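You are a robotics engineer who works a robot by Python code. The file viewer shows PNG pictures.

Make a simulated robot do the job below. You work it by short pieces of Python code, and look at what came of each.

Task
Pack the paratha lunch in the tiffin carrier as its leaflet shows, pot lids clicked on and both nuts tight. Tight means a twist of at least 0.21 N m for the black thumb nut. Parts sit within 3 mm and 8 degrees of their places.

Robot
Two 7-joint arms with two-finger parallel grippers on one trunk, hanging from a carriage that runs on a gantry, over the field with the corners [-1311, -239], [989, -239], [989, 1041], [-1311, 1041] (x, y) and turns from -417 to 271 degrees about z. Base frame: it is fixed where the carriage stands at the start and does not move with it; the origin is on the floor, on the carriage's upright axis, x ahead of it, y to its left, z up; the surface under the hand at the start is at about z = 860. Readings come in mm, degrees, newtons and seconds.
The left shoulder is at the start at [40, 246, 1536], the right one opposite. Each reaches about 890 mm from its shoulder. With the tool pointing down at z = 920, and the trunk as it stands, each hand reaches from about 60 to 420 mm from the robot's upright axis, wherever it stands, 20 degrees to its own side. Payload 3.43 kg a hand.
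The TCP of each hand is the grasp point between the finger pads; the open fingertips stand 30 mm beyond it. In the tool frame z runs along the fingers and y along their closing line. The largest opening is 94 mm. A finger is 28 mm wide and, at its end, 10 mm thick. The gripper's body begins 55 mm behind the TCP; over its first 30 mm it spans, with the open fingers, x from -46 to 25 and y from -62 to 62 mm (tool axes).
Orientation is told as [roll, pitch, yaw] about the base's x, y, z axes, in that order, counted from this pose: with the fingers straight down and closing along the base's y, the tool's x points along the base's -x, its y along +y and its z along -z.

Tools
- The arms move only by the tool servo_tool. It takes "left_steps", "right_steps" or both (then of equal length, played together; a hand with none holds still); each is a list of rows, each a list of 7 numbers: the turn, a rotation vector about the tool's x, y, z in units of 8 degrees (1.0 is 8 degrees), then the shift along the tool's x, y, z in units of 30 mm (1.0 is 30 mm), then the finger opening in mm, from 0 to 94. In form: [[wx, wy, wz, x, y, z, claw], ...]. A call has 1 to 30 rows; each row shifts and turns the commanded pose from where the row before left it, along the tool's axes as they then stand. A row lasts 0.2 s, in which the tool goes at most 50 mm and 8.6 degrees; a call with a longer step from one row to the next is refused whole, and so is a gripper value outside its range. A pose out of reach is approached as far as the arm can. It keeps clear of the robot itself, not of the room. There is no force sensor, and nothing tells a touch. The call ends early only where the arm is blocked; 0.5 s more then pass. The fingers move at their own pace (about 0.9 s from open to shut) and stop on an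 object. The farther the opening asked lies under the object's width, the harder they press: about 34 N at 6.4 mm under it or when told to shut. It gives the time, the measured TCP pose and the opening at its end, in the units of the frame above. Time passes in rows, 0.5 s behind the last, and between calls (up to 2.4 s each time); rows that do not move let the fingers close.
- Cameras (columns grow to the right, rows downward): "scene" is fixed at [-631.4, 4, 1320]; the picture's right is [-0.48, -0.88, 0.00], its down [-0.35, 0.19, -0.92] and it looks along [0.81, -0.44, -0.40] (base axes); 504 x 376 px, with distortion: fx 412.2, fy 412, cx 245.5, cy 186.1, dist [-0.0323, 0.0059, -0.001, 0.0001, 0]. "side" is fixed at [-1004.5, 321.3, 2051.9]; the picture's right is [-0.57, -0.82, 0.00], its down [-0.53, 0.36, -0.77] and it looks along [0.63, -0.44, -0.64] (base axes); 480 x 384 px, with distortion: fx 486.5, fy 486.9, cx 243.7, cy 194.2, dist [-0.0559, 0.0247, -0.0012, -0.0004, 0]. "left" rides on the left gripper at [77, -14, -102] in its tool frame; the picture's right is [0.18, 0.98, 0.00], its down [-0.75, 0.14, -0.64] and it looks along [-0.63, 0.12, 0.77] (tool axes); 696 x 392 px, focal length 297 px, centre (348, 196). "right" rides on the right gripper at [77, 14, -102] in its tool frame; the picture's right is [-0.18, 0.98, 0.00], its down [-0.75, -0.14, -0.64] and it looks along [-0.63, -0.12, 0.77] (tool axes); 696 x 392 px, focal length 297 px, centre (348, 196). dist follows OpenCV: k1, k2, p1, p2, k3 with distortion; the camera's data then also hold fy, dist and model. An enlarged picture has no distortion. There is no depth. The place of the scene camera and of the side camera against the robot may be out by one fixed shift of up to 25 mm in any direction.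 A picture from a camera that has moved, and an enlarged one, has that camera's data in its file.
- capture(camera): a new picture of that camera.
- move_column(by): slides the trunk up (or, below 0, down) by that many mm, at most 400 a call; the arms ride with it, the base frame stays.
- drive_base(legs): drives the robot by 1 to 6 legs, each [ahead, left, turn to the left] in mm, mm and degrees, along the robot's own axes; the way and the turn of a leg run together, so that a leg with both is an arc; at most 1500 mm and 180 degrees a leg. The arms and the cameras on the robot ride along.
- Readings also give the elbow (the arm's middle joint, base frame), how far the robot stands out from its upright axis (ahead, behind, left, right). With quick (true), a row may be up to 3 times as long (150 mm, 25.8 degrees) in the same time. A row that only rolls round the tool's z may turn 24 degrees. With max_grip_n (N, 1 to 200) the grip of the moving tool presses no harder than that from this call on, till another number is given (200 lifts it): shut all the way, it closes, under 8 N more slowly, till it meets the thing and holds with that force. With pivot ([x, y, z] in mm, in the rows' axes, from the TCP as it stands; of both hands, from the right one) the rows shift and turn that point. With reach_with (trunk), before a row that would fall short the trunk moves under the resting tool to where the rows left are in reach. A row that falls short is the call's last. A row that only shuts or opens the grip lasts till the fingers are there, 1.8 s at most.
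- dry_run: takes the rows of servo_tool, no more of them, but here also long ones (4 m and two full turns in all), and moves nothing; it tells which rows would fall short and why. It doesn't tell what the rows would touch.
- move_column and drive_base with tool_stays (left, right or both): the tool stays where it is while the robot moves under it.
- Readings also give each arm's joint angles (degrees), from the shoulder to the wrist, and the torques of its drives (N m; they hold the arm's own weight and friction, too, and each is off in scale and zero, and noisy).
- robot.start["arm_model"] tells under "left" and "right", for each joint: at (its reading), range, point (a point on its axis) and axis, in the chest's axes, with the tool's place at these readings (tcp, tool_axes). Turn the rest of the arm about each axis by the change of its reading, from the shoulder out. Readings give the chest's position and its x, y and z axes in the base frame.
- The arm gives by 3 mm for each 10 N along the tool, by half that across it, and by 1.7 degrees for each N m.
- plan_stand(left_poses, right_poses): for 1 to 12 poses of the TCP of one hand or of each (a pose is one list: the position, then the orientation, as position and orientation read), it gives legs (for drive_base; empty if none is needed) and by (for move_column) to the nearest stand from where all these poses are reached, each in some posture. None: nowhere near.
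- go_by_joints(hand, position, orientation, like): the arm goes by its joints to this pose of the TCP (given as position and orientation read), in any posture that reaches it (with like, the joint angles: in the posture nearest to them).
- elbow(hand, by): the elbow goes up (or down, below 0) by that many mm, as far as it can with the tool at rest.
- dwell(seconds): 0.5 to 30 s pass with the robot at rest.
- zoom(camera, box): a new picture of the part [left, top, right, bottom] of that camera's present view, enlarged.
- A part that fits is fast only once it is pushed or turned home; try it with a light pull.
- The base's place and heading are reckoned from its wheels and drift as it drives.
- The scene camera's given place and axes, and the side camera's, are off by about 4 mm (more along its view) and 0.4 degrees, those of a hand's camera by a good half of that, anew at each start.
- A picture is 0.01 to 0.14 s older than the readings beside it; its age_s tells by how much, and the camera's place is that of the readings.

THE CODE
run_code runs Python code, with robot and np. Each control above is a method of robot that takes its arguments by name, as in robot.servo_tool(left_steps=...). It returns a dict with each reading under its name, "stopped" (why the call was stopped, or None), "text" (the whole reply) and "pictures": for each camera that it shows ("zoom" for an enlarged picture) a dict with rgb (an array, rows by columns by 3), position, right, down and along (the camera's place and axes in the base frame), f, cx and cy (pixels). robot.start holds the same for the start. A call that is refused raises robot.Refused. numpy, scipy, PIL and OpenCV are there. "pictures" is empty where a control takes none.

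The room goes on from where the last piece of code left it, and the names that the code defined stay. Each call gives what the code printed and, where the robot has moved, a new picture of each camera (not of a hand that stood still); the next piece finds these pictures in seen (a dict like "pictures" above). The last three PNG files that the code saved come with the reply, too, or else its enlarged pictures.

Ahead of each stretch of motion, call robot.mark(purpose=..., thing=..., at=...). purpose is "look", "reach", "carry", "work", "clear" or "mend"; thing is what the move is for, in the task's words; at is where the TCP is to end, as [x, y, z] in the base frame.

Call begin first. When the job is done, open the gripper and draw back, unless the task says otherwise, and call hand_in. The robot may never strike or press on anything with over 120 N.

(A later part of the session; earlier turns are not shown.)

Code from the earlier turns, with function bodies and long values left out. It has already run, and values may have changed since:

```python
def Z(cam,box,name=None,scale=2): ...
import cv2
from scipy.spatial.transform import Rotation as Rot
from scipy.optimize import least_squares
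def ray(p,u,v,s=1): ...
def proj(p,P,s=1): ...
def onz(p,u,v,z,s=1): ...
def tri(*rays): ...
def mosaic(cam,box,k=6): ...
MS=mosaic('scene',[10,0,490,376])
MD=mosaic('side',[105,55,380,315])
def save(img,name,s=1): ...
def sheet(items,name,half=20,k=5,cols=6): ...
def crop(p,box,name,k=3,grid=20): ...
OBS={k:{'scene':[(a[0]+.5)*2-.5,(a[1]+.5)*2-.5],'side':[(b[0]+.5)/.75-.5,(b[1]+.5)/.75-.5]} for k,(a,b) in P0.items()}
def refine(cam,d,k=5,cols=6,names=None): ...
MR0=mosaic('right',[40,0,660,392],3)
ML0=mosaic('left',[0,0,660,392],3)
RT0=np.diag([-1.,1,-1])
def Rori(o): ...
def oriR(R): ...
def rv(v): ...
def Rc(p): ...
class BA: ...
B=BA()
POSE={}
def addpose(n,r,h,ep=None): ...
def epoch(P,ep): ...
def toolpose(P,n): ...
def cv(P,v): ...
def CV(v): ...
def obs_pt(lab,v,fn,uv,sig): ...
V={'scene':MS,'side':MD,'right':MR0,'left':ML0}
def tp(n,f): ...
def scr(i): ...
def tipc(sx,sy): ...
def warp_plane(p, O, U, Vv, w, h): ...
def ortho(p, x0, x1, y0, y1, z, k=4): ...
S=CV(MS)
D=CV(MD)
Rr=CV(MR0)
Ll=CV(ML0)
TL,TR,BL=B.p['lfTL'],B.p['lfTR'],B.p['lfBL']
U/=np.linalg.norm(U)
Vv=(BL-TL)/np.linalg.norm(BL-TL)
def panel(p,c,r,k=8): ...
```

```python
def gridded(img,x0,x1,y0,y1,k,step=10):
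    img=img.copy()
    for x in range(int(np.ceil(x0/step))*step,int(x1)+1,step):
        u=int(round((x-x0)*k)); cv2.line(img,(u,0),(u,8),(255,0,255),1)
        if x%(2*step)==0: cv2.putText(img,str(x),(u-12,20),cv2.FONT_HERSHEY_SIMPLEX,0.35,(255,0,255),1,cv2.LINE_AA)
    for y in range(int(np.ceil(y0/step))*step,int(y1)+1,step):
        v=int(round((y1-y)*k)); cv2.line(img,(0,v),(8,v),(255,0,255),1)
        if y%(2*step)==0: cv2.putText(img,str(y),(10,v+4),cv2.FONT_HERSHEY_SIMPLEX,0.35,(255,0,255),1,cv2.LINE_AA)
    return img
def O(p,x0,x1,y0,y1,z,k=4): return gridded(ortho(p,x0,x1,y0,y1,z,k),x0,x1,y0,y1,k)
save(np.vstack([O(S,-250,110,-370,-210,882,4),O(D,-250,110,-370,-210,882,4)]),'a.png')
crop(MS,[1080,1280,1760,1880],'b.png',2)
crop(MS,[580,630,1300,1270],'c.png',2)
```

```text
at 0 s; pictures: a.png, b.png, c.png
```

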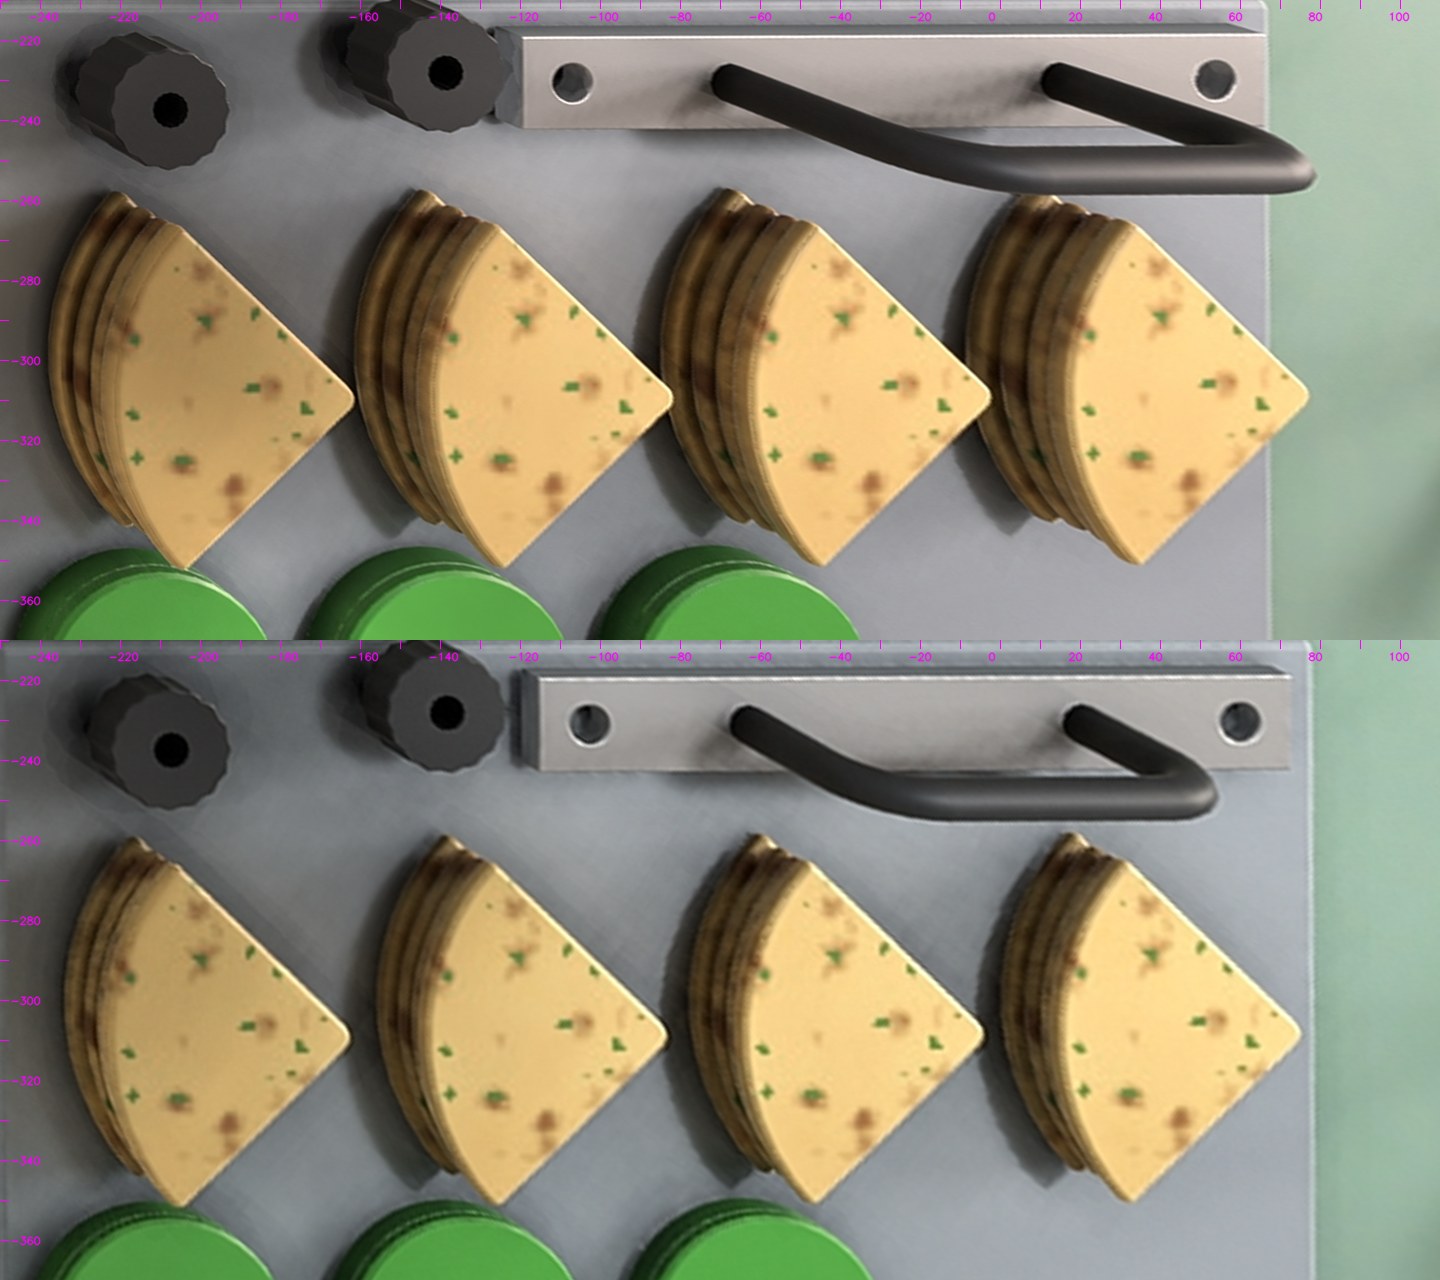

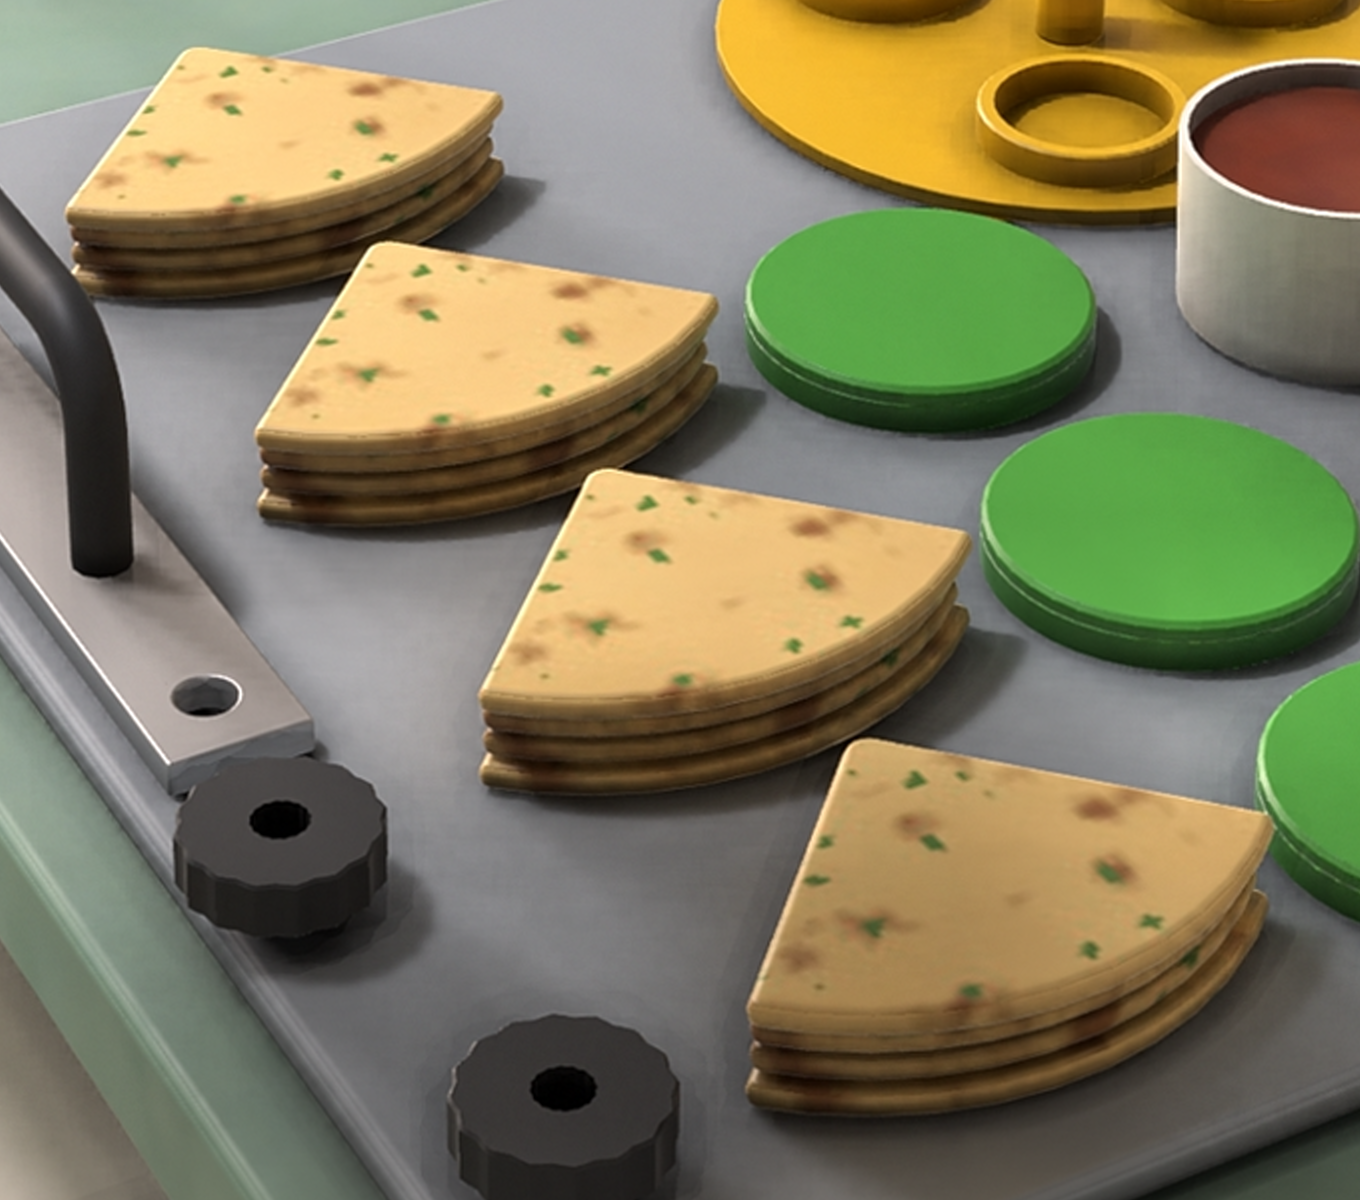

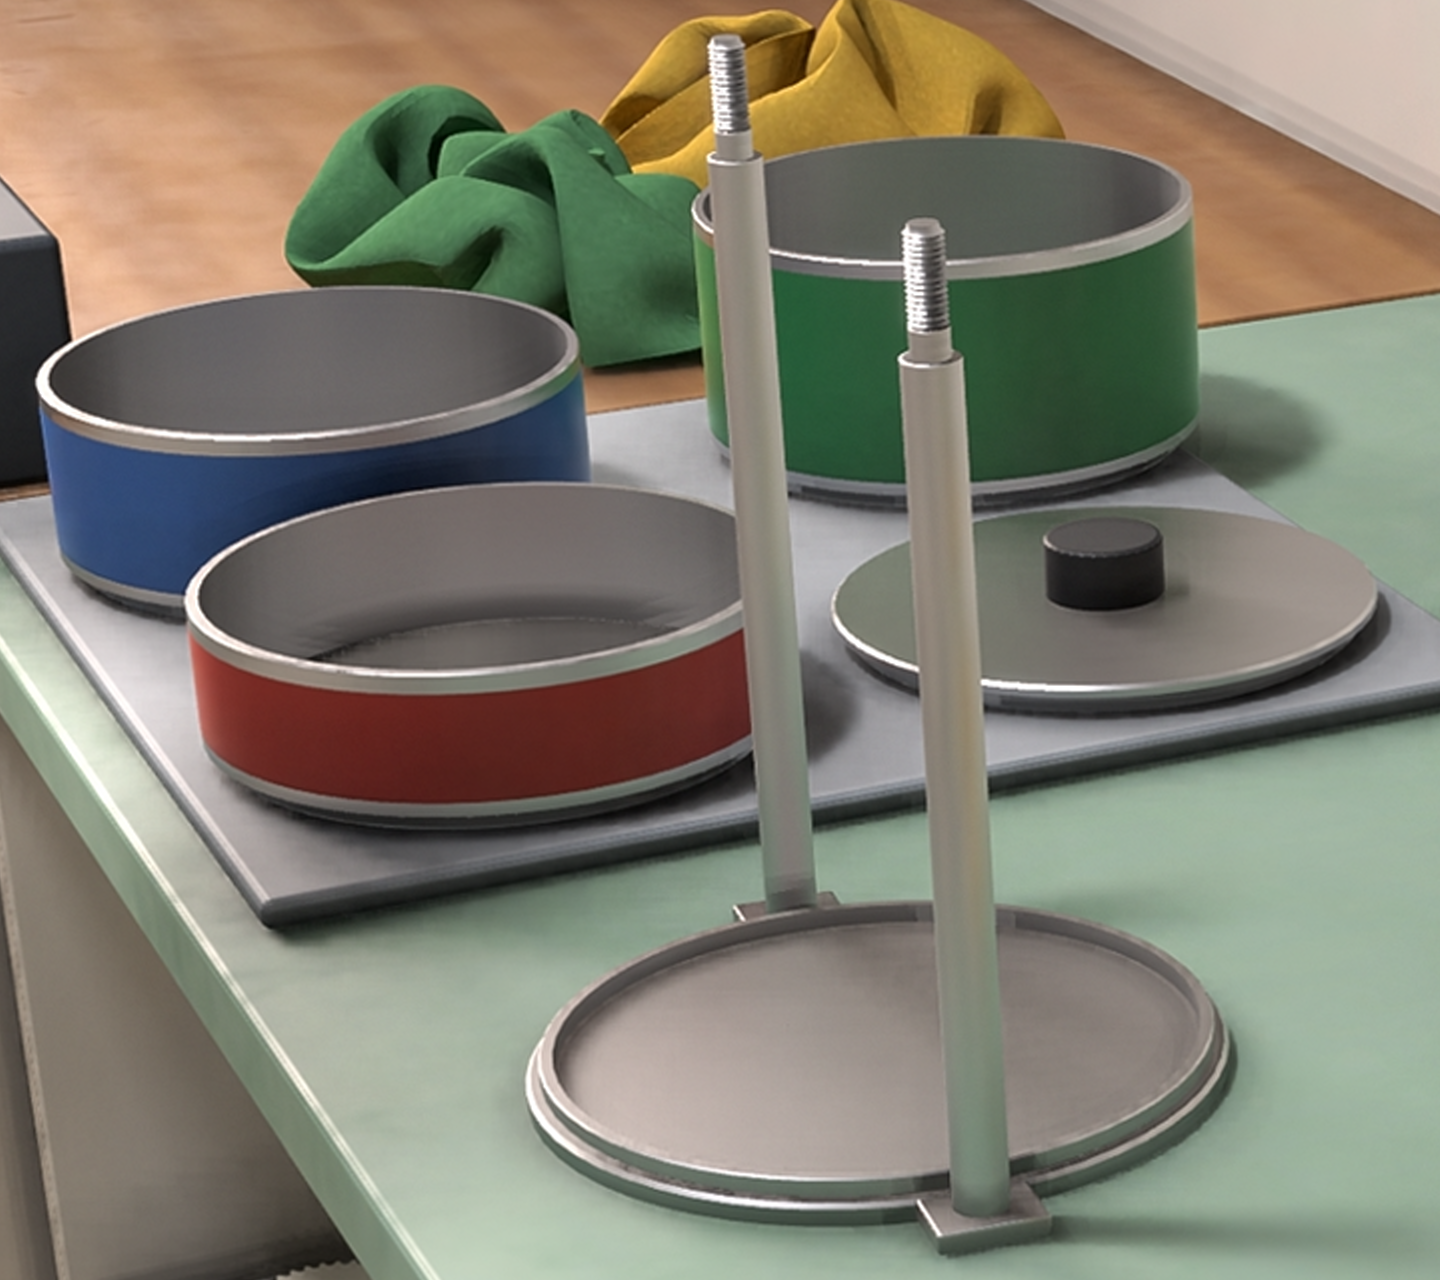

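```python
from scipy.ndimage import map_coordinates, gaussian_filter1d
def circ(c,a): a=np.radians(a); return np.stack([c[0]+c[3]*np.cos(a),c[1]+c[3]*np.sin(a),c[2]+0*a],1)
def rays(p,uv):
    uv=np.atleast_2d(uv); x=(uv[:,0]-p['cx'])/p['f']; y=(uv[:,1]-p['cy'])/p['f']
    return p['along']+x[:,None]*p['right']+y[:,None]*p['down']
def onzs(p,uv,z):
    d=rays(p,uv); return p['position']+d*((z-p['position'][2])/d[:,2])[:,None]
def circ_res(p,uv,c):
    Q=onzs(p,uv,c[2]); a=np.degrees(np.arctan2(Q[:,1]-c[1],Q[:,0]-c[0]))
    u0=proj(p,circ(c,a)); t=proj(p,circ(c,a+.5))-u0; t/=np.linalg.norm(t,axis=1)[:,None]
    e=uv-u0; return e[:,0]*t[:,1]-e[:,1]*t[:,0]
def feat(img,mode):
    f=img.astype(np.float32)
    if mode=='rgb': return f
    if mode=='chroma': return 255*f/(f.sum(2,keepdims=True)+30)*2
    if mode=='log': return 60*np.log(f+12)
def snap(p,u0,n,w,mode='rgb',minq=2.0,sign=0):
    s=np.arange(-w-3,w+3.01,.25); pts=u0[:,None,:]+s[None,:,None]*n[:,None,:]
    t=np.stack([-n[:,1],n[:,0]],1); H,W=p['rgb'].shape[:2]
    pr=0
    for o in(-1,0,1):
        q=(pts+o*t[:,None,:]).astype(np.float32)
        pr=pr+cv2.remap(p['rgb'],q[...,0],q[...,1],cv2.INTER_LINEAR).astype(np.float32)/3
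    g=gaussian_filter1d(feat(pr,mode),3,axis=1,order=1)*4
    m=np.linalg.norm(g,axis=2) if sign==0 else np.maximum(sign*g.sum(2)/1.73,0)
    m=m[:,12:-12]; i=m.argmax(1); q=m.max(1)
    ok=(i>0)&(i<m.shape[1]-1)&(q>minq)&(u0[:,0]>4)&(u0[:,1]>4)&(u0[:,0]<W-5)&(u0[:,1]<H-5)
    return (u0+s[12:-12][i][:,None]*n)[ok]
def csnap(p,c,ang,w,mode='rgb',minq=2.0,sign=0):
    ang=np.array(ang,float); u0=proj(p,circ(c,ang)); t=proj(p,circ(c,ang+.5))-u0; t/=np.linalg.norm(t,axis=1)[:,None]
    n=np.stack([t[:,1],-t[:,0]],1); out=proj(p,circ([c[0],c[1],c[2],c[3]+.5],ang))-u0; n*=np.sign((n*out).sum(1))[:,None]
    return snap(p,u0,n,w,mode,minq,sign)
def near(p,c,half=80,step=4,far=False):
    a=np.degrees(np.arctan2(p['position'][1]-c[1],p['position'][0]-c[0]))+(180 if far else 0); return a+np.arange(-half,half+.1,step)
def fitc(obs,c0,free=(0,1,2,3)):
    c0=np.array(c0,float); free=list(free)
    def f(x):
        c=c0.copy(); c[free]=x; return np.concatenate([circ_res(p,uv,c) for p,uv in obs if len(uv)])
    o=least_squares(f,c0[free],loss='cauchy',f_scale=.7); c=c0.copy(); c[free]=o.x
    return c,np.round(np.median(np.abs(f(o.x))),2)
def autoc(views,c0,angf,ws=(8,4,2),free=(0,1,2,3),**kw):
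    c=np.array(c0,float)
    for w in ws:
        obs=[(p,csnap(p,c,angf(p,c),w,**kw)) for p in views]; c,e=fitc(obs,c,free)
    return c,e,obs
def draw(p,curves,name=None,k=2,pad=25,box=None,pts=None):
    uv=[proj(p,c) for c in curves]
    if box is None:
        a=np.vstack(uv); H,W=p['rgb'].shape[:2]; box=[max(0,int(a[:,0].min()-pad)),max(0,int(a[:,1].min()-pad)),min(W,int(a[:,0].max()+pad)),min(H,int(a[:,1].max()+pad))]
    im=crop(p,box,None,k)
    for u in uv:
        for q in (u-box[:2])*k: 
            if np.abs(q).max()<1e5: cv2.circle(im,(int(round(q[0]*16)),int(round(q[1]*16))),14,(255,0,255),-1,cv2.LINE_AA,4)
    if pts is not None:
        for q in (pts-box[:2])*k: cv2.circle(im,(int(round(q[0]*16)),int(round(q[1]*16))),14,(0,255,255),-1,cv2.LINE_AA,4)
    if name: save(im,name)
    return im
A360=np.arange(0,360,4.)
def cc(pts,off=(580,630),k=2): return np.array(pts,float)/k+off
# rim outer: far side seen from each camera
cr,e=fitc([(S,cc([(186,598),(250,540),(380,497),(520,482),(640,488),(730,508)])),(Ll,np.array([(165,20),(190,110),(260,215),(380,300),(500,324),(600,280.)])),(Rr,np.array([(1441,350),(1420,430),(1240,516),(1160,480),(1137,410.)]))],[485,-300,908,72]);print('red rim',cr,e)
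cg,e=fitc([(S,cc([(692,205),(780,152),(940,136),(1100,148),(1180,177),(1194,200)])),(Ll,np.array([(10,612),(120,632),(180,608),(197,560.)])),(Rr,np.array([(843,715),(862,762),(1079,710),(1070,742.)]))],[645,-460,938,72]);print('green rim',cg,e)
cb,e=fitc([(S,cc([(36,380),(100,330),(240,295),(380,286),(500,298),(572,330)])),(Ll,np.array([(307,465),(330,525),(420,605),(330,415.)])),(Rr,np.array([(1147,665),(1170,708),(1220,727),(1310,718.)]))],[645,-300,918,72]);print('blue rim',cb,e)
C={}
for n,c in(('red',cr),('green',cg),('blue',cb)):
    vs=[S,Rr,Ll]+([D] if n=='red' else [])
    c1,e,ob=autoc(vs,c,lambda p,c:near(p,c,95,far=True),ws=(4,2)); print(n,'rim outer',c1,e); C[n]=c1
    c2,e,ob=autoc(vs,c1-[0,0,4,0],lambda p,c:near(p,c,65),ws=(8,4,2),mode='chroma'); print(n,'band top',c2,e); C[n+'_bt']=c2
    c3,e,ob=autoc(vs,[c1[0],c1[1],874,c1[3]],lambda p,c:near(p,c,65),ws=(8,4,2),mode='chroma'); print(n,'band bottom',c3,e); C[n+'_bb']=c3
    c4,e,ob=autoc(vs,c1-[0,0,0,3],lambda p,c:A360,ws=(2,1.5),free=(3,)); print(n,'rim inner',c4,e); C[n+'_in']=c4
cur=[circ(c,A360) for c in C.values()]
draw(S,cur,'a.png');draw(Rr,cur,'b.png',k=2);draw(Ll,cur,'c.png',k=2)
```

```text
red rim [ 488.8  -297.57  908.38   72.59] 0.34
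green rim [ 662.51 -488.62  939.22   72.65] 0.64
blue rim [ 653.89 -296.95  919.91   73.81] 0.48
red rim outer [ 486.31 -296.88  909.33   72.88] 0.21
red band top [ 487.82 -297.4   903.49   73.22] 0.45
red band bottom [ 487.88 -297.43  875.98   73.03] 0.35
red rim inner [ 486.31 -296.88  909.33   69.88] 0.37
green rim outer [ 661.54 -487.6   940.72   71.28] 0.26
green band top [ 660.71 -488.48  935.95   73.08] 0.43
green band bottom [ 659.55 -487.53  877.27   72.72] 0.19
green rim inner [ 661.54 -487.6   940.72   68.44] 0.51
blue rim outer [ 653.32 -296.88  919.65   74.3 ] 0.52
blue band top [ 653.72 -296.85  916.03   74.43] 0.26
blue band bottom [ 653.12 -294.62  878.88   77.01] 0.63
blue rim inner [ 653.32 -296.88  919.65   71.52] 0.46
at 0 s; pictures: a.png, b.png, c.png
```

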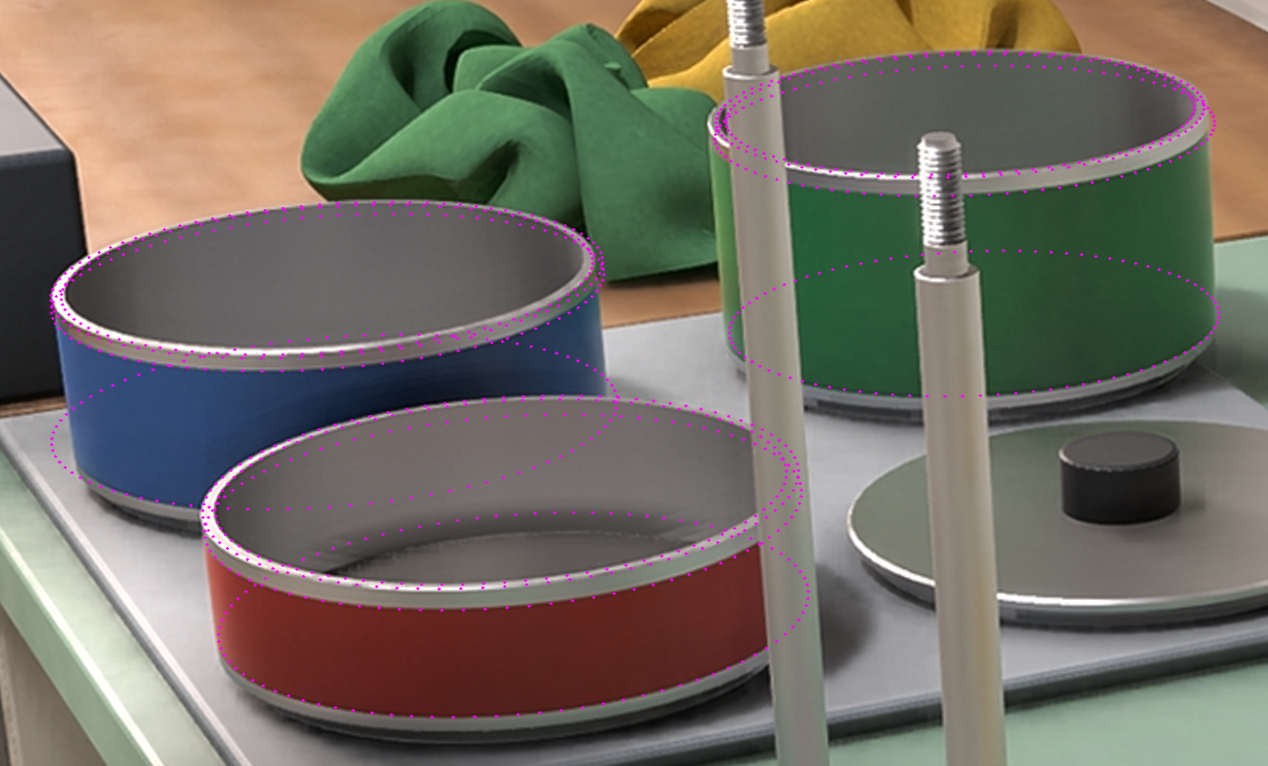

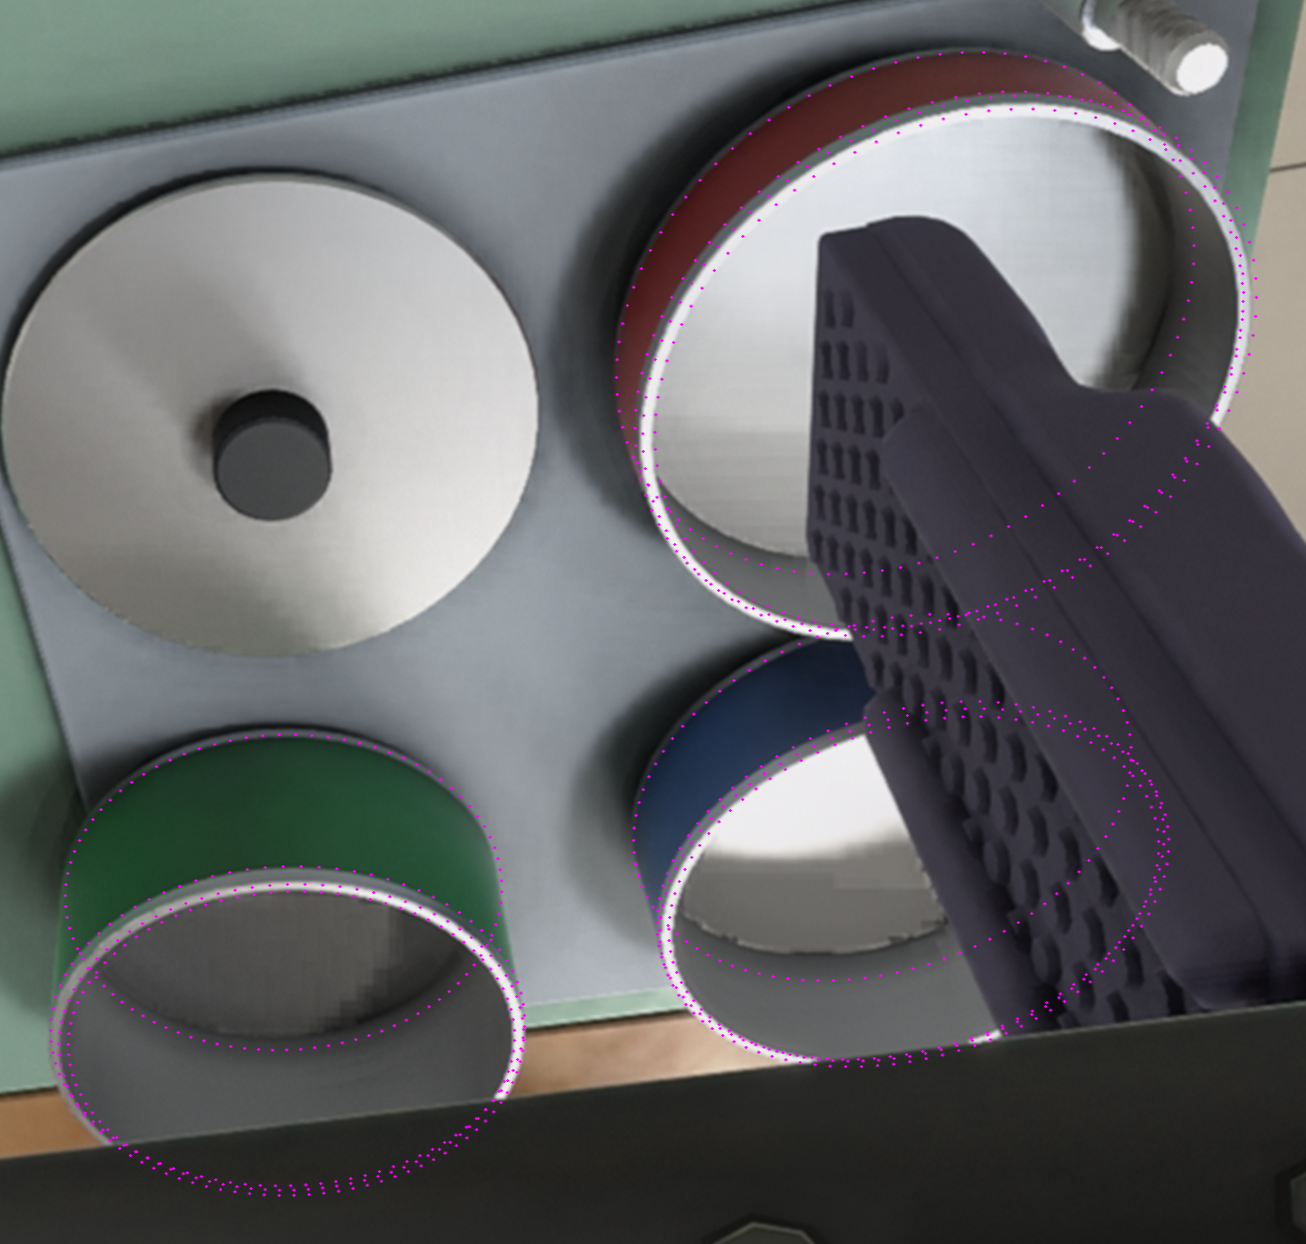

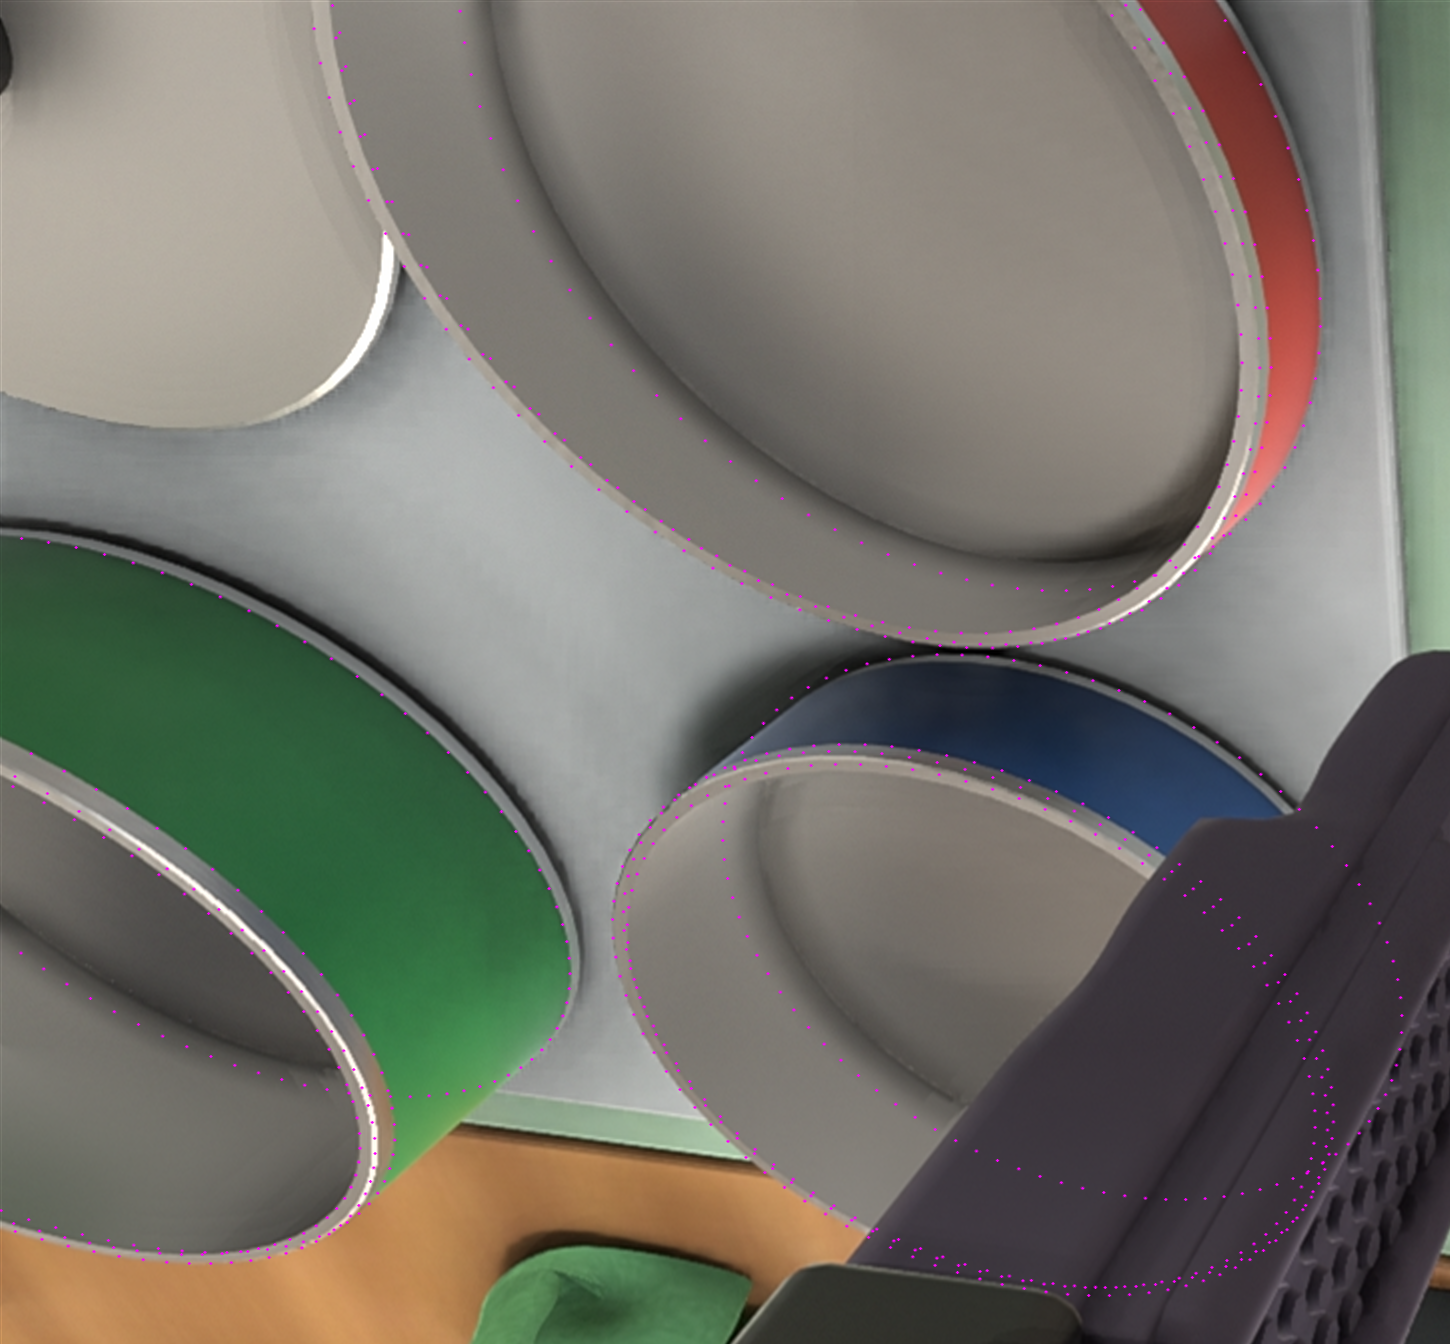

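```python
def obs_circ(lab,v,fn,uv,sig,infl=True):
    uv=np.array(uv,float)
    if len(uv)<4: return
    k=sig*(max(1,np.sqrt(len(uv)/8)) if infl else 1)
    B.res.append((lab,lambda P:circ_res(cv(P,v),uv,fn(P))/k))
def inl(p,uv,c,t=1.5): return uv[np.abs(circ_res(p,uv,c))<t] if len(uv) else uv
B.add('Rt',73); B.add('zbb',876)
for n,c in(('red',[487.8,-297.4,903.5]),('green',[660.5,-488,935.5]),('blue',[654,-297,915.5])):
    B.add(n,c)
    for v in [MS,MR0,ML0]+([MD] if n=='red' else []):
        p=CV(v)
        for lab,fn in(('bt',lambda P,n=n:[*P[n],P['Rt'][0]]),('bb',lambda P,n=n:[*P[n][:2],P['zbb'][0],P['Rt'][0]])):
            c0=np.array(fn(B.p)); ang=near(p,c0,65)
            uv=csnap(p,c0,ang,4,mode='chroma',minq=6)
            if len(uv)<6: continue
            c1,e=fitc([(p,uv)],c0,(0,1)); uv=inl(p,uv,c1,.8)
            print(n,v['cam'],lab,len(uv),c1[:2]-c0[:2])
            if len(uv)>=8 and np.abs(c1-c0).max()<3: obs_circ(n+lab+v['cam'],v,fn,uv,.5)
print(B.solve()); B.report(1.2)
for k in ['shift','scene','side','left','right','rodN','rodF','knob','ztray','Rt','zbb','red','green','blue','nut1','post']: print(k,B.p[k],B.sd[k])
S=CV(MS); D=CV(MD); Rr=CV(MR0); Ll=CV(ML0)
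crop(MS,[1400,1110,2460,1800],'a.png',1.6)
crop(MD,[780,790,1420,1290],'b.png',2.5)
```

```text
red scene bt 31 [0.38 0.6 ]
red scene bb 30 [0.5  0.56]
red right bt 32 [-0.11 -0.27]
red right bb 27 [ 0.18 -0.21]
red left bt 17 [-1.13  0.02]
red left bb 18 [-0.94 -0.07]
red side bt 33 [-0.66  0.39]
red side bb 33 [-0.33  0.23]
green scene bt 25 [2.73 0.34]
green scene bb 23 [2.87 0.14]
green right bt 33 [ 0.62 -1.08]
green right bb 29 [ 1.35 -1.23]
green left bt 23 [ 0.01 -0.73]
green left bb 31 [-0.   -0.91]
blue scene bt 33 [-0.21  0.84]
blue scene bb 8 [0.24 1.1 ]
blue right bt 18 [-0.23 -1.19]
blue right bb 18 [ 0.35 -1.08]
blue left bt 14 [-1.51 -0.79]
blue left bb 18 [-1.31 -0.92]
43.034744448377424
knobscene 2 1.38 | tL 2 1.25 | 
shift [-14.63  -4.54 -10.69] [4.04 3.72 3.44]
scene [ 0.02  0.29  0.01  2.8   1.89 -2.03] [0.03 0.08 0.05 2.88 2.98 4.07]
side [-0.03  0.05 -0.34 -2.08 -0.83  0.19] [0.07 0.09 0.06 2.92 2.99 4.12]
left [ 0.18  0.   -0.16 -3.12 -2.27 -1.55] [0.1  0.08 0.08 0.16 0.41 0.56]
right [-0.22  0.48 -0.16 -1.91 -0.44  3.17] [0.1  0.08 0.07 0.16 0.41 0.55]
rodN [ 184.19 -307.18 1069.93] [0.96 0.56 0.69]
rodF [ 346.53 -324.38 1069.9 ] [0.51 0.39 0.68]
knob [ 484.83 -463.96  892.74] [1.04 0.71 0.93]
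ztray [866.27] [1.15]
Rt [73.18] [0.15]
zbb [876.32] [0.77]
red [ 487.53 -297.28  903.66] [0.64 0.41 0.75]
green [ 661.64 -488.44  935.6 ] [1.   0.71 0.73]
blue [ 653.61 -297.24  915.52] [0.88 0.52 0.75]
nut1 [-137.86 -225.87  881.27] [1.92 1.15 1.69]
post [  20.99 -465.11  925.83] [1.56 1.19 1.22]
at 0 s; pictures: a.png, b.png
```

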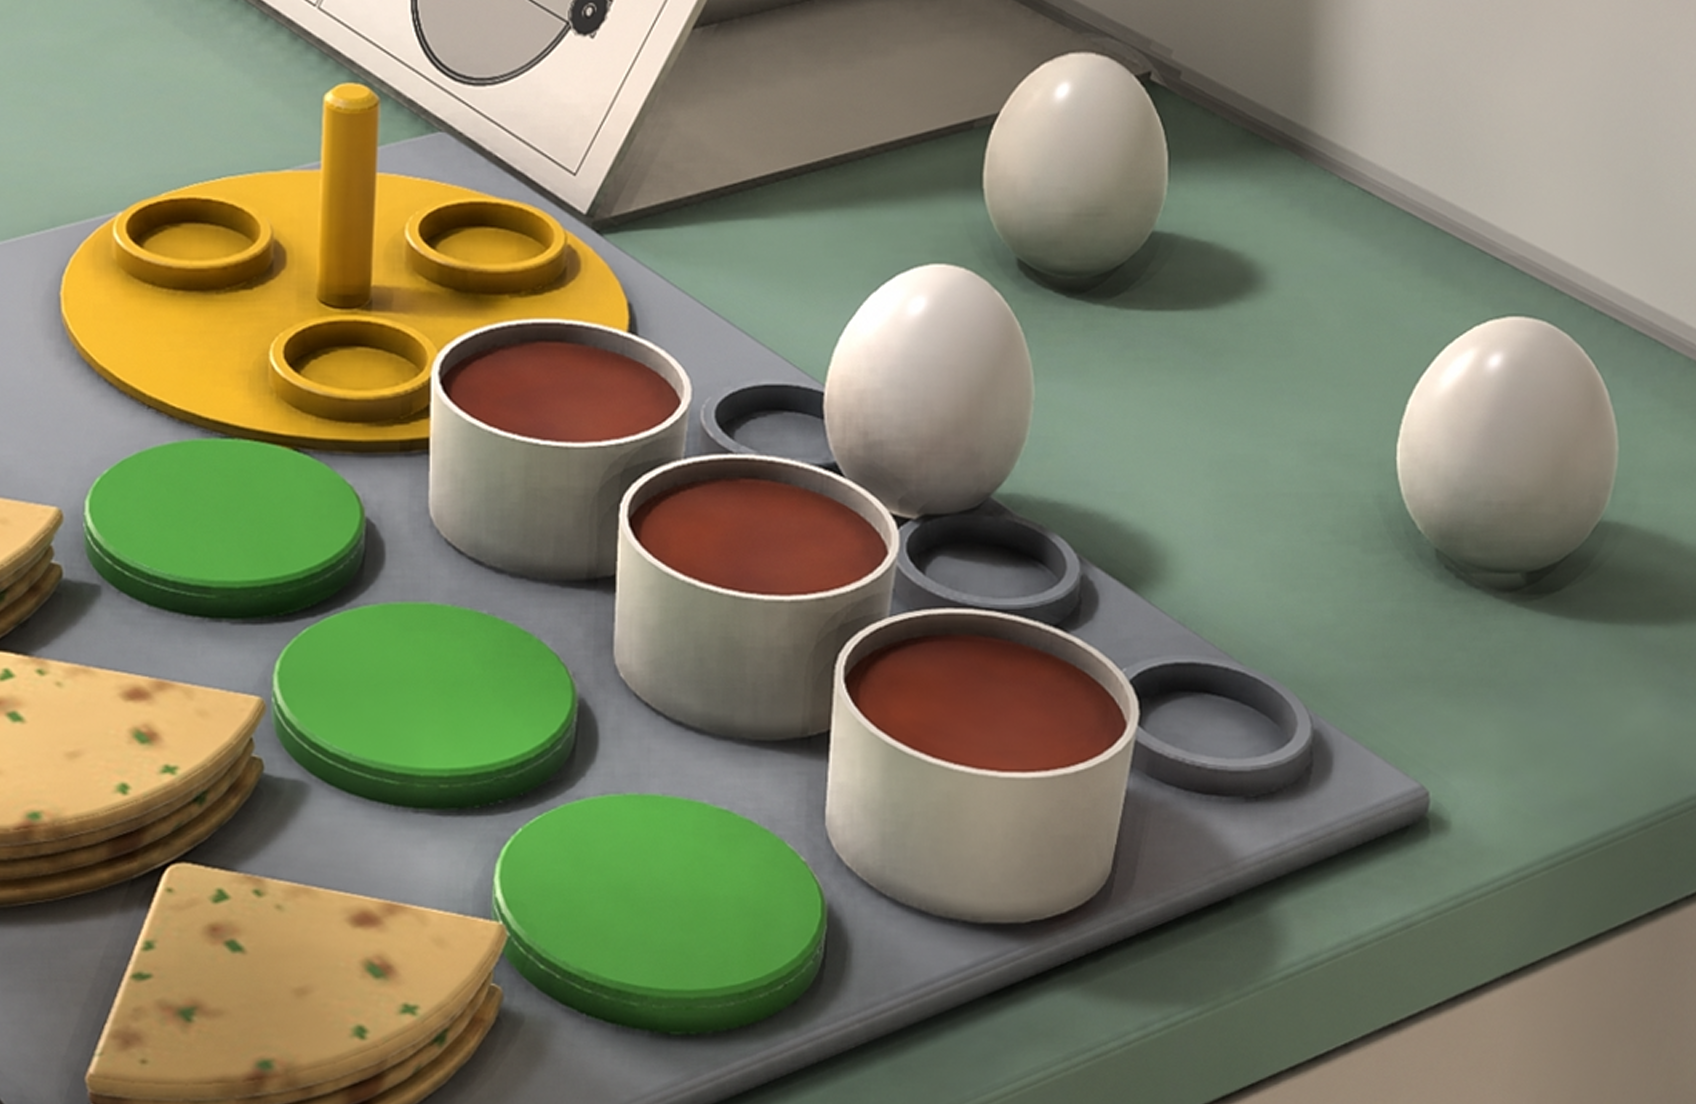

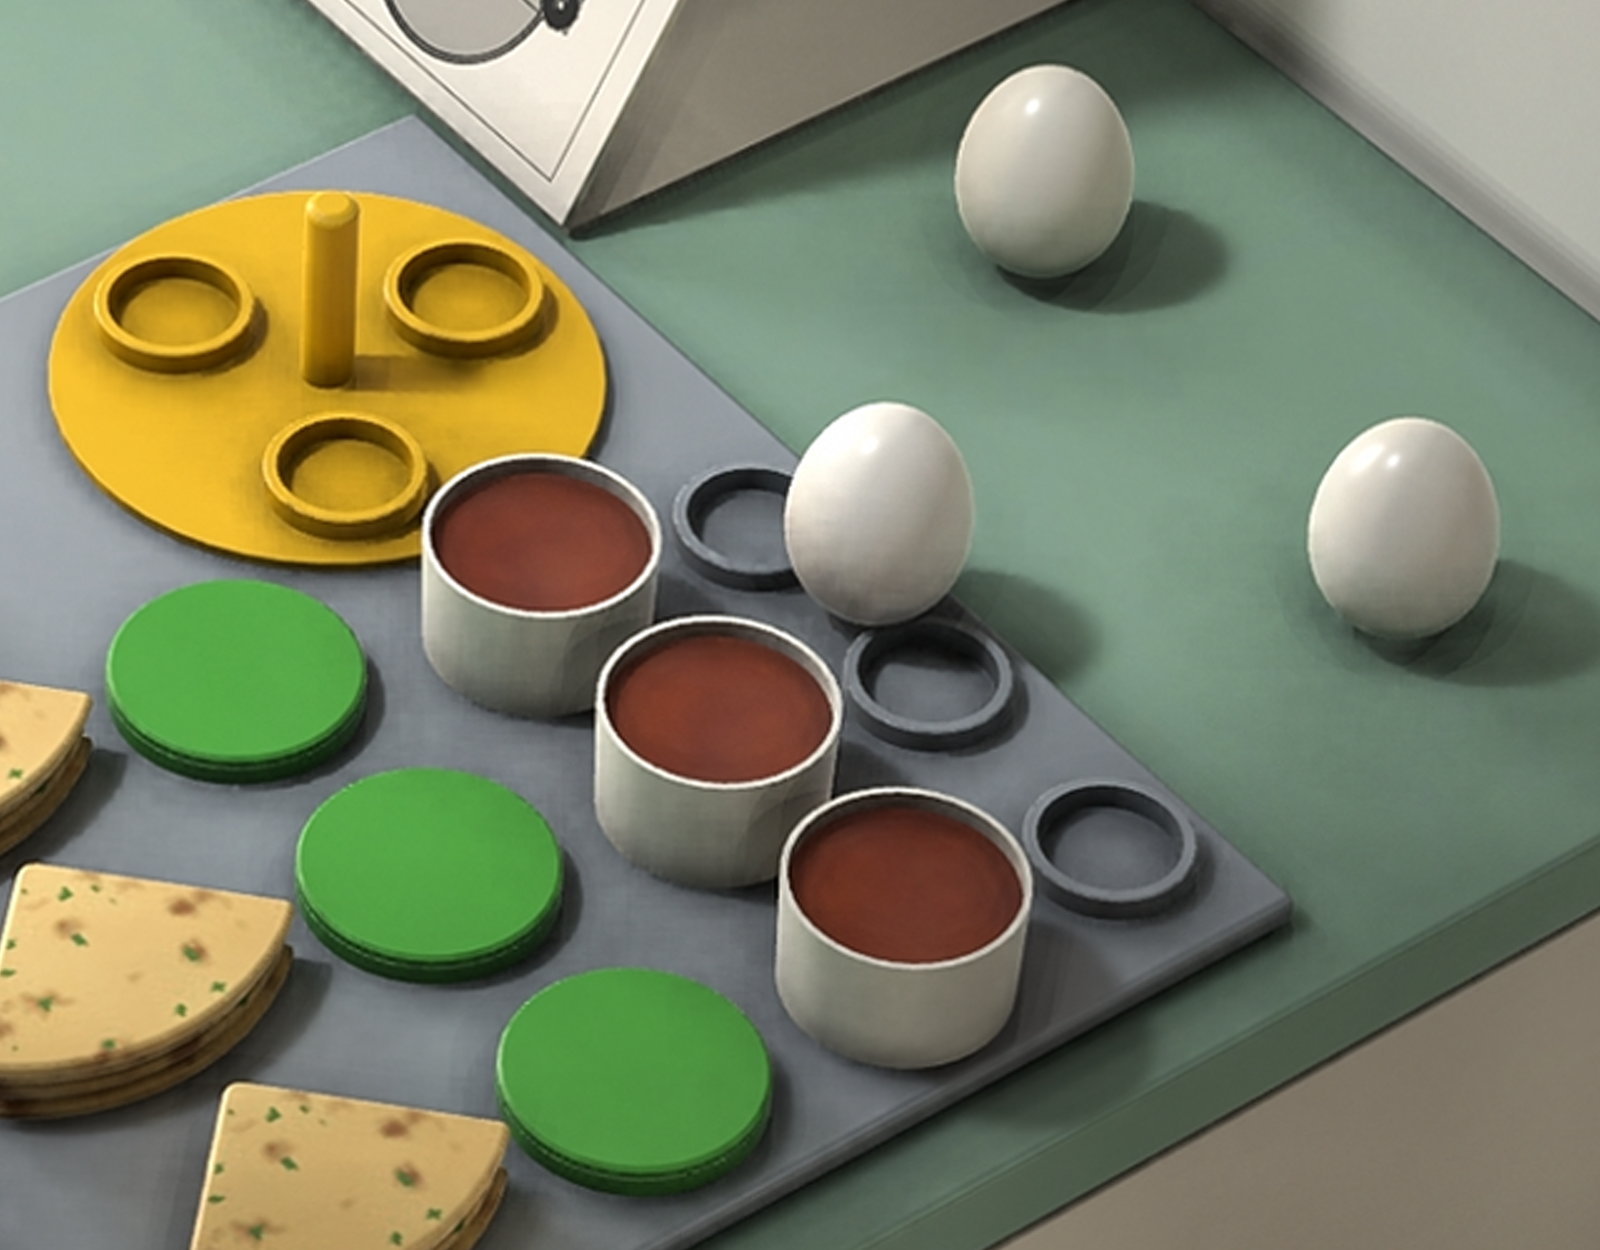

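```python
def cs(p): return cc(p,(1400,1110),1.6)
def cd(p): return cc(p,(780,790),2.5)
def T2(a,b): return tri(ray(S,*cs([a])[0]),ray(D,*cd([b])[0]))[0]
full=lambda p,c:A360
fr=lambda p,c:near(p,c,90,far=True)
nr=lambda p,c:near(p,c,70)
for n,a,b in(('pot1',(561,383),(541,534)),('pot2',(759,527),(718,700)),('pot3',(987,691),(905,878))):
    P=T2(a,b); c,e,_=autoc([S,D],[*P,26],fr,ws=(4,2),sign=-1); C[n]=c
    c2,e2,_=autoc([S,D],c-[0,0,0,2],full,ws=(3,2),sign=1); C[n+'i']=c2
    c3,e3,_=autoc([S,D],[c[0],c[1],867,c[3]],nr,ws=(6,3),free=(2,),sign=-1); C[n+'b']=c3
    print(n,c,e,c2,e2,c3,e3)
for n,a,b in(('lid1',(224,513),(237,669)),('lid2',(425,688),(430,865)),('lid3',(660,895),(634,1069))):
    P=T2(a,b); c,e,_=autoc([S,D],[*P,28.5],fr,ws=(4,2),mode='chroma'); C[n]=c
    c3,e3,_=autoc([S,D],[c[0],c[1],867,c[3]],nr,ws=(6,3),free=(2,),mode='chroma'); C[n+'b']=c3
    print(n,c,e,c3,e3)
c,e,_=autoc([S,D],[*B.p['post'][:2],869,66],fr,ws=(8,4,2),mode='chroma'); C['rack']=c; print('rack',c,e)
for n,a,b in(('rg1',(192,234),(175,307)),('rg2',(486,237),(464,293)),('rg3',(353,359),(345,468))):
    P=T2(a,b); c,e,_=autoc([S,D],[*P,15],full,ws=(3,2),sign=1); C[n]=c; print(n,P,c,e,np.linalg.norm(c[:2]-B.p['post'][:2]),np.degrees(np.arctan2(*(c[:2]-B.p['post'][:2])[::-1])))
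cur=[circ(C[k],A360) for k in C if k[:3] in('pot','lid','rac','rg1','rg2','rg3')]
draw(S,cur,'a.png',k=1.8)
# eggs
def eggprof(e,t): # e: x,y,zbottom,H,R,asym
    z=e[2]+e[3]*(1-np.cos(t))/2; r=e[4]*np.sin(t)*(1+e[5]*np.cos(t)); return z,r
def egg_sil(p,e,ax=None):
    t=np.linspace(0,np.pi,40); z,r=eggprof(e,t); a=np.radians(np.arange(0,360,6.))
    Q=np.stack([np.outer(r,np.cos(a)).ravel(),np.outer(r,np.sin(a)).ravel(),np.repeat(z-e[2],len(a))],1)
    if ax is not None: Q=Q@rv([ax[0],ax[1],0]).T
    uv=proj(p,Q+e[:3]).astype(np.float32); return cv2.convexHull(uv)[:,0]
def sil_res(h,uv): return np.array([cv2.pointPolygonTest(h.reshape(-1,1,2),(float(a),float(b)),True) for a,b in uv])
def sil_snap(p,h,w,step=6,**kw):
    hh=np.vstack([h,h[:1]]); d=np.r_[0,np.cumsum(np.linalg.norm(np.diff(hh,axis=0),axis=1))]; s=np.arange(0,d[-1],step)
    f=lambda s:np.stack([np.interp(s%d[-1],d,hh[:,0]),np.interp(s%d[-1],d,hh[:,1])],1)
    u=f(s); t=f(s+3)-f(s-3); t/=np.linalg.norm(t,axis=1)[:,None]; n=np.stack([t[:,1],-t[:,0]],1); n*=np.sign(((u-u.mean(0))*n).sum(1))[:,None]
    return snap(p,u,n,w,**kw)
def fit_egg(views,e0,free=range(6),ws=(8,3),**kw):
    e=np.array(e0,float); free=list(free)
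    for w in ws:
        ob=[(p,sil_snap(p,egg_sil(p,e),w,**kw)) for p in views]
        def f(x):
            q=e.copy(); q[free]=e[free]+x; return np.concatenate([sil_res(egg_sil(p,q),uv) for p,uv in ob])
        def jac(x):
            f0=f(x); return np.stack([(f(x+np.eye(len(x))[i]*(.05 if free[i]<5 else .005))-f0)/(.05 if free[i]<5 else .005) for i in range(len(x))],1)
        o=least_squares(f,np.zeros(len(free)),jac=jac,loss='cauchy',f_scale=.7); err=np.median(np.abs(f(o.x))); e[free]+=o.x
    return e,err
EG={}
for n,a,b in(('egg1',(1076,165),(1045,171)),('egg2',(929,391),(879,513)),('egg3',(1507,446),(1404,528))):
    P=T2(a,b); e,err=fit_egg([S,D],[P[0],P[1],P[2]-28,57,22,.08],sign=-1); EG[n]=e; print(n,e,err)
# frame base
fc=(B.p['rodN']+B.p['rodF'])/2
save(np.hstack([O(S,160,370,-400,-230,869,4),O(D,160,370,-400,-230,869,4)]),'b.png')
c,e,_=autoc([S,D,Rr],[*B.p['knob'][:2],875,73],fr,ws=(6,3,2)); print('cover',c,e); C['cover']=c
c,e,_=autoc([S,D,Rr],[*B.p['knob'],14],fr,ws=(3,2)); print('knob',c,e); C['knob']=c
```

```text
pot1 [ -77.65 -454.32  900.32   27.57] 0.06 [ -78.5  -453.66  901.17   25.89] 0.05 [ -77.65 -454.32  868.65   27.57] 0.73
pot2 [-144.43 -453.8   901.12   27.54] 0.06 [-144.68 -453.59  901.27   25.92] 0.02 [-144.43 -453.8   869.15   27.54] 0.89
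pot3 [-210.72 -453.68  901.29   27.54] 0.01 [-210.84 -453.56  901.35   25.96] 0.02 [-210.72 -453.68  869.66   27.54] 0.77
lid1 [ -54.2  -385.23  876.34   29.28] 0.21 [ -54.2  -385.23  867.61   29.28] 0.3
lid2 [-128.9  -385.3   876.01   29.36] 0.2 [-128.9  -385.3   867.37   29.36] 0.25
lid3 [-203.11 -386.32  874.54   29.42] 0.19 [-203.11 -386.32  866.19   29.42] 0.5
rack [  20.85 -465.39  871.49   67.58] 0.18
rg1 [  55.48 -444.11  877.71] [  56.47 -444.65  878.64   16.42] 0.13 40.95658391482097 29.961378436392373
rg2 [  19.63 -505.53  878.01] [  21.18 -506.53  878.41   16.41] 0.11 41.4206789914981 -89.73525192104017
rg3 [ -13.89 -445.    876.9 ] [ -14.07 -445.02  878.18   16.41] 0.09 40.402397478435645 150.19147344032964
egg1 [ -32.09 -645.89  858.2    58.04   21.94    0.1 ] 0.04063956241165216
egg2 [-111.88 -527.85  866.46   57.99   22.05    0.12] 0.4657189772871206
egg3 [-178.32 -632.04  858.29   58.01   21.94    0.11] 0.20570191193353923
cover [ 487.42 -463.81  875.75   72.54] 0.26
knob [ 487.61 -463.91  891.83   15.17] 0.18
at 0 s; pictures: a.png, b.png
```

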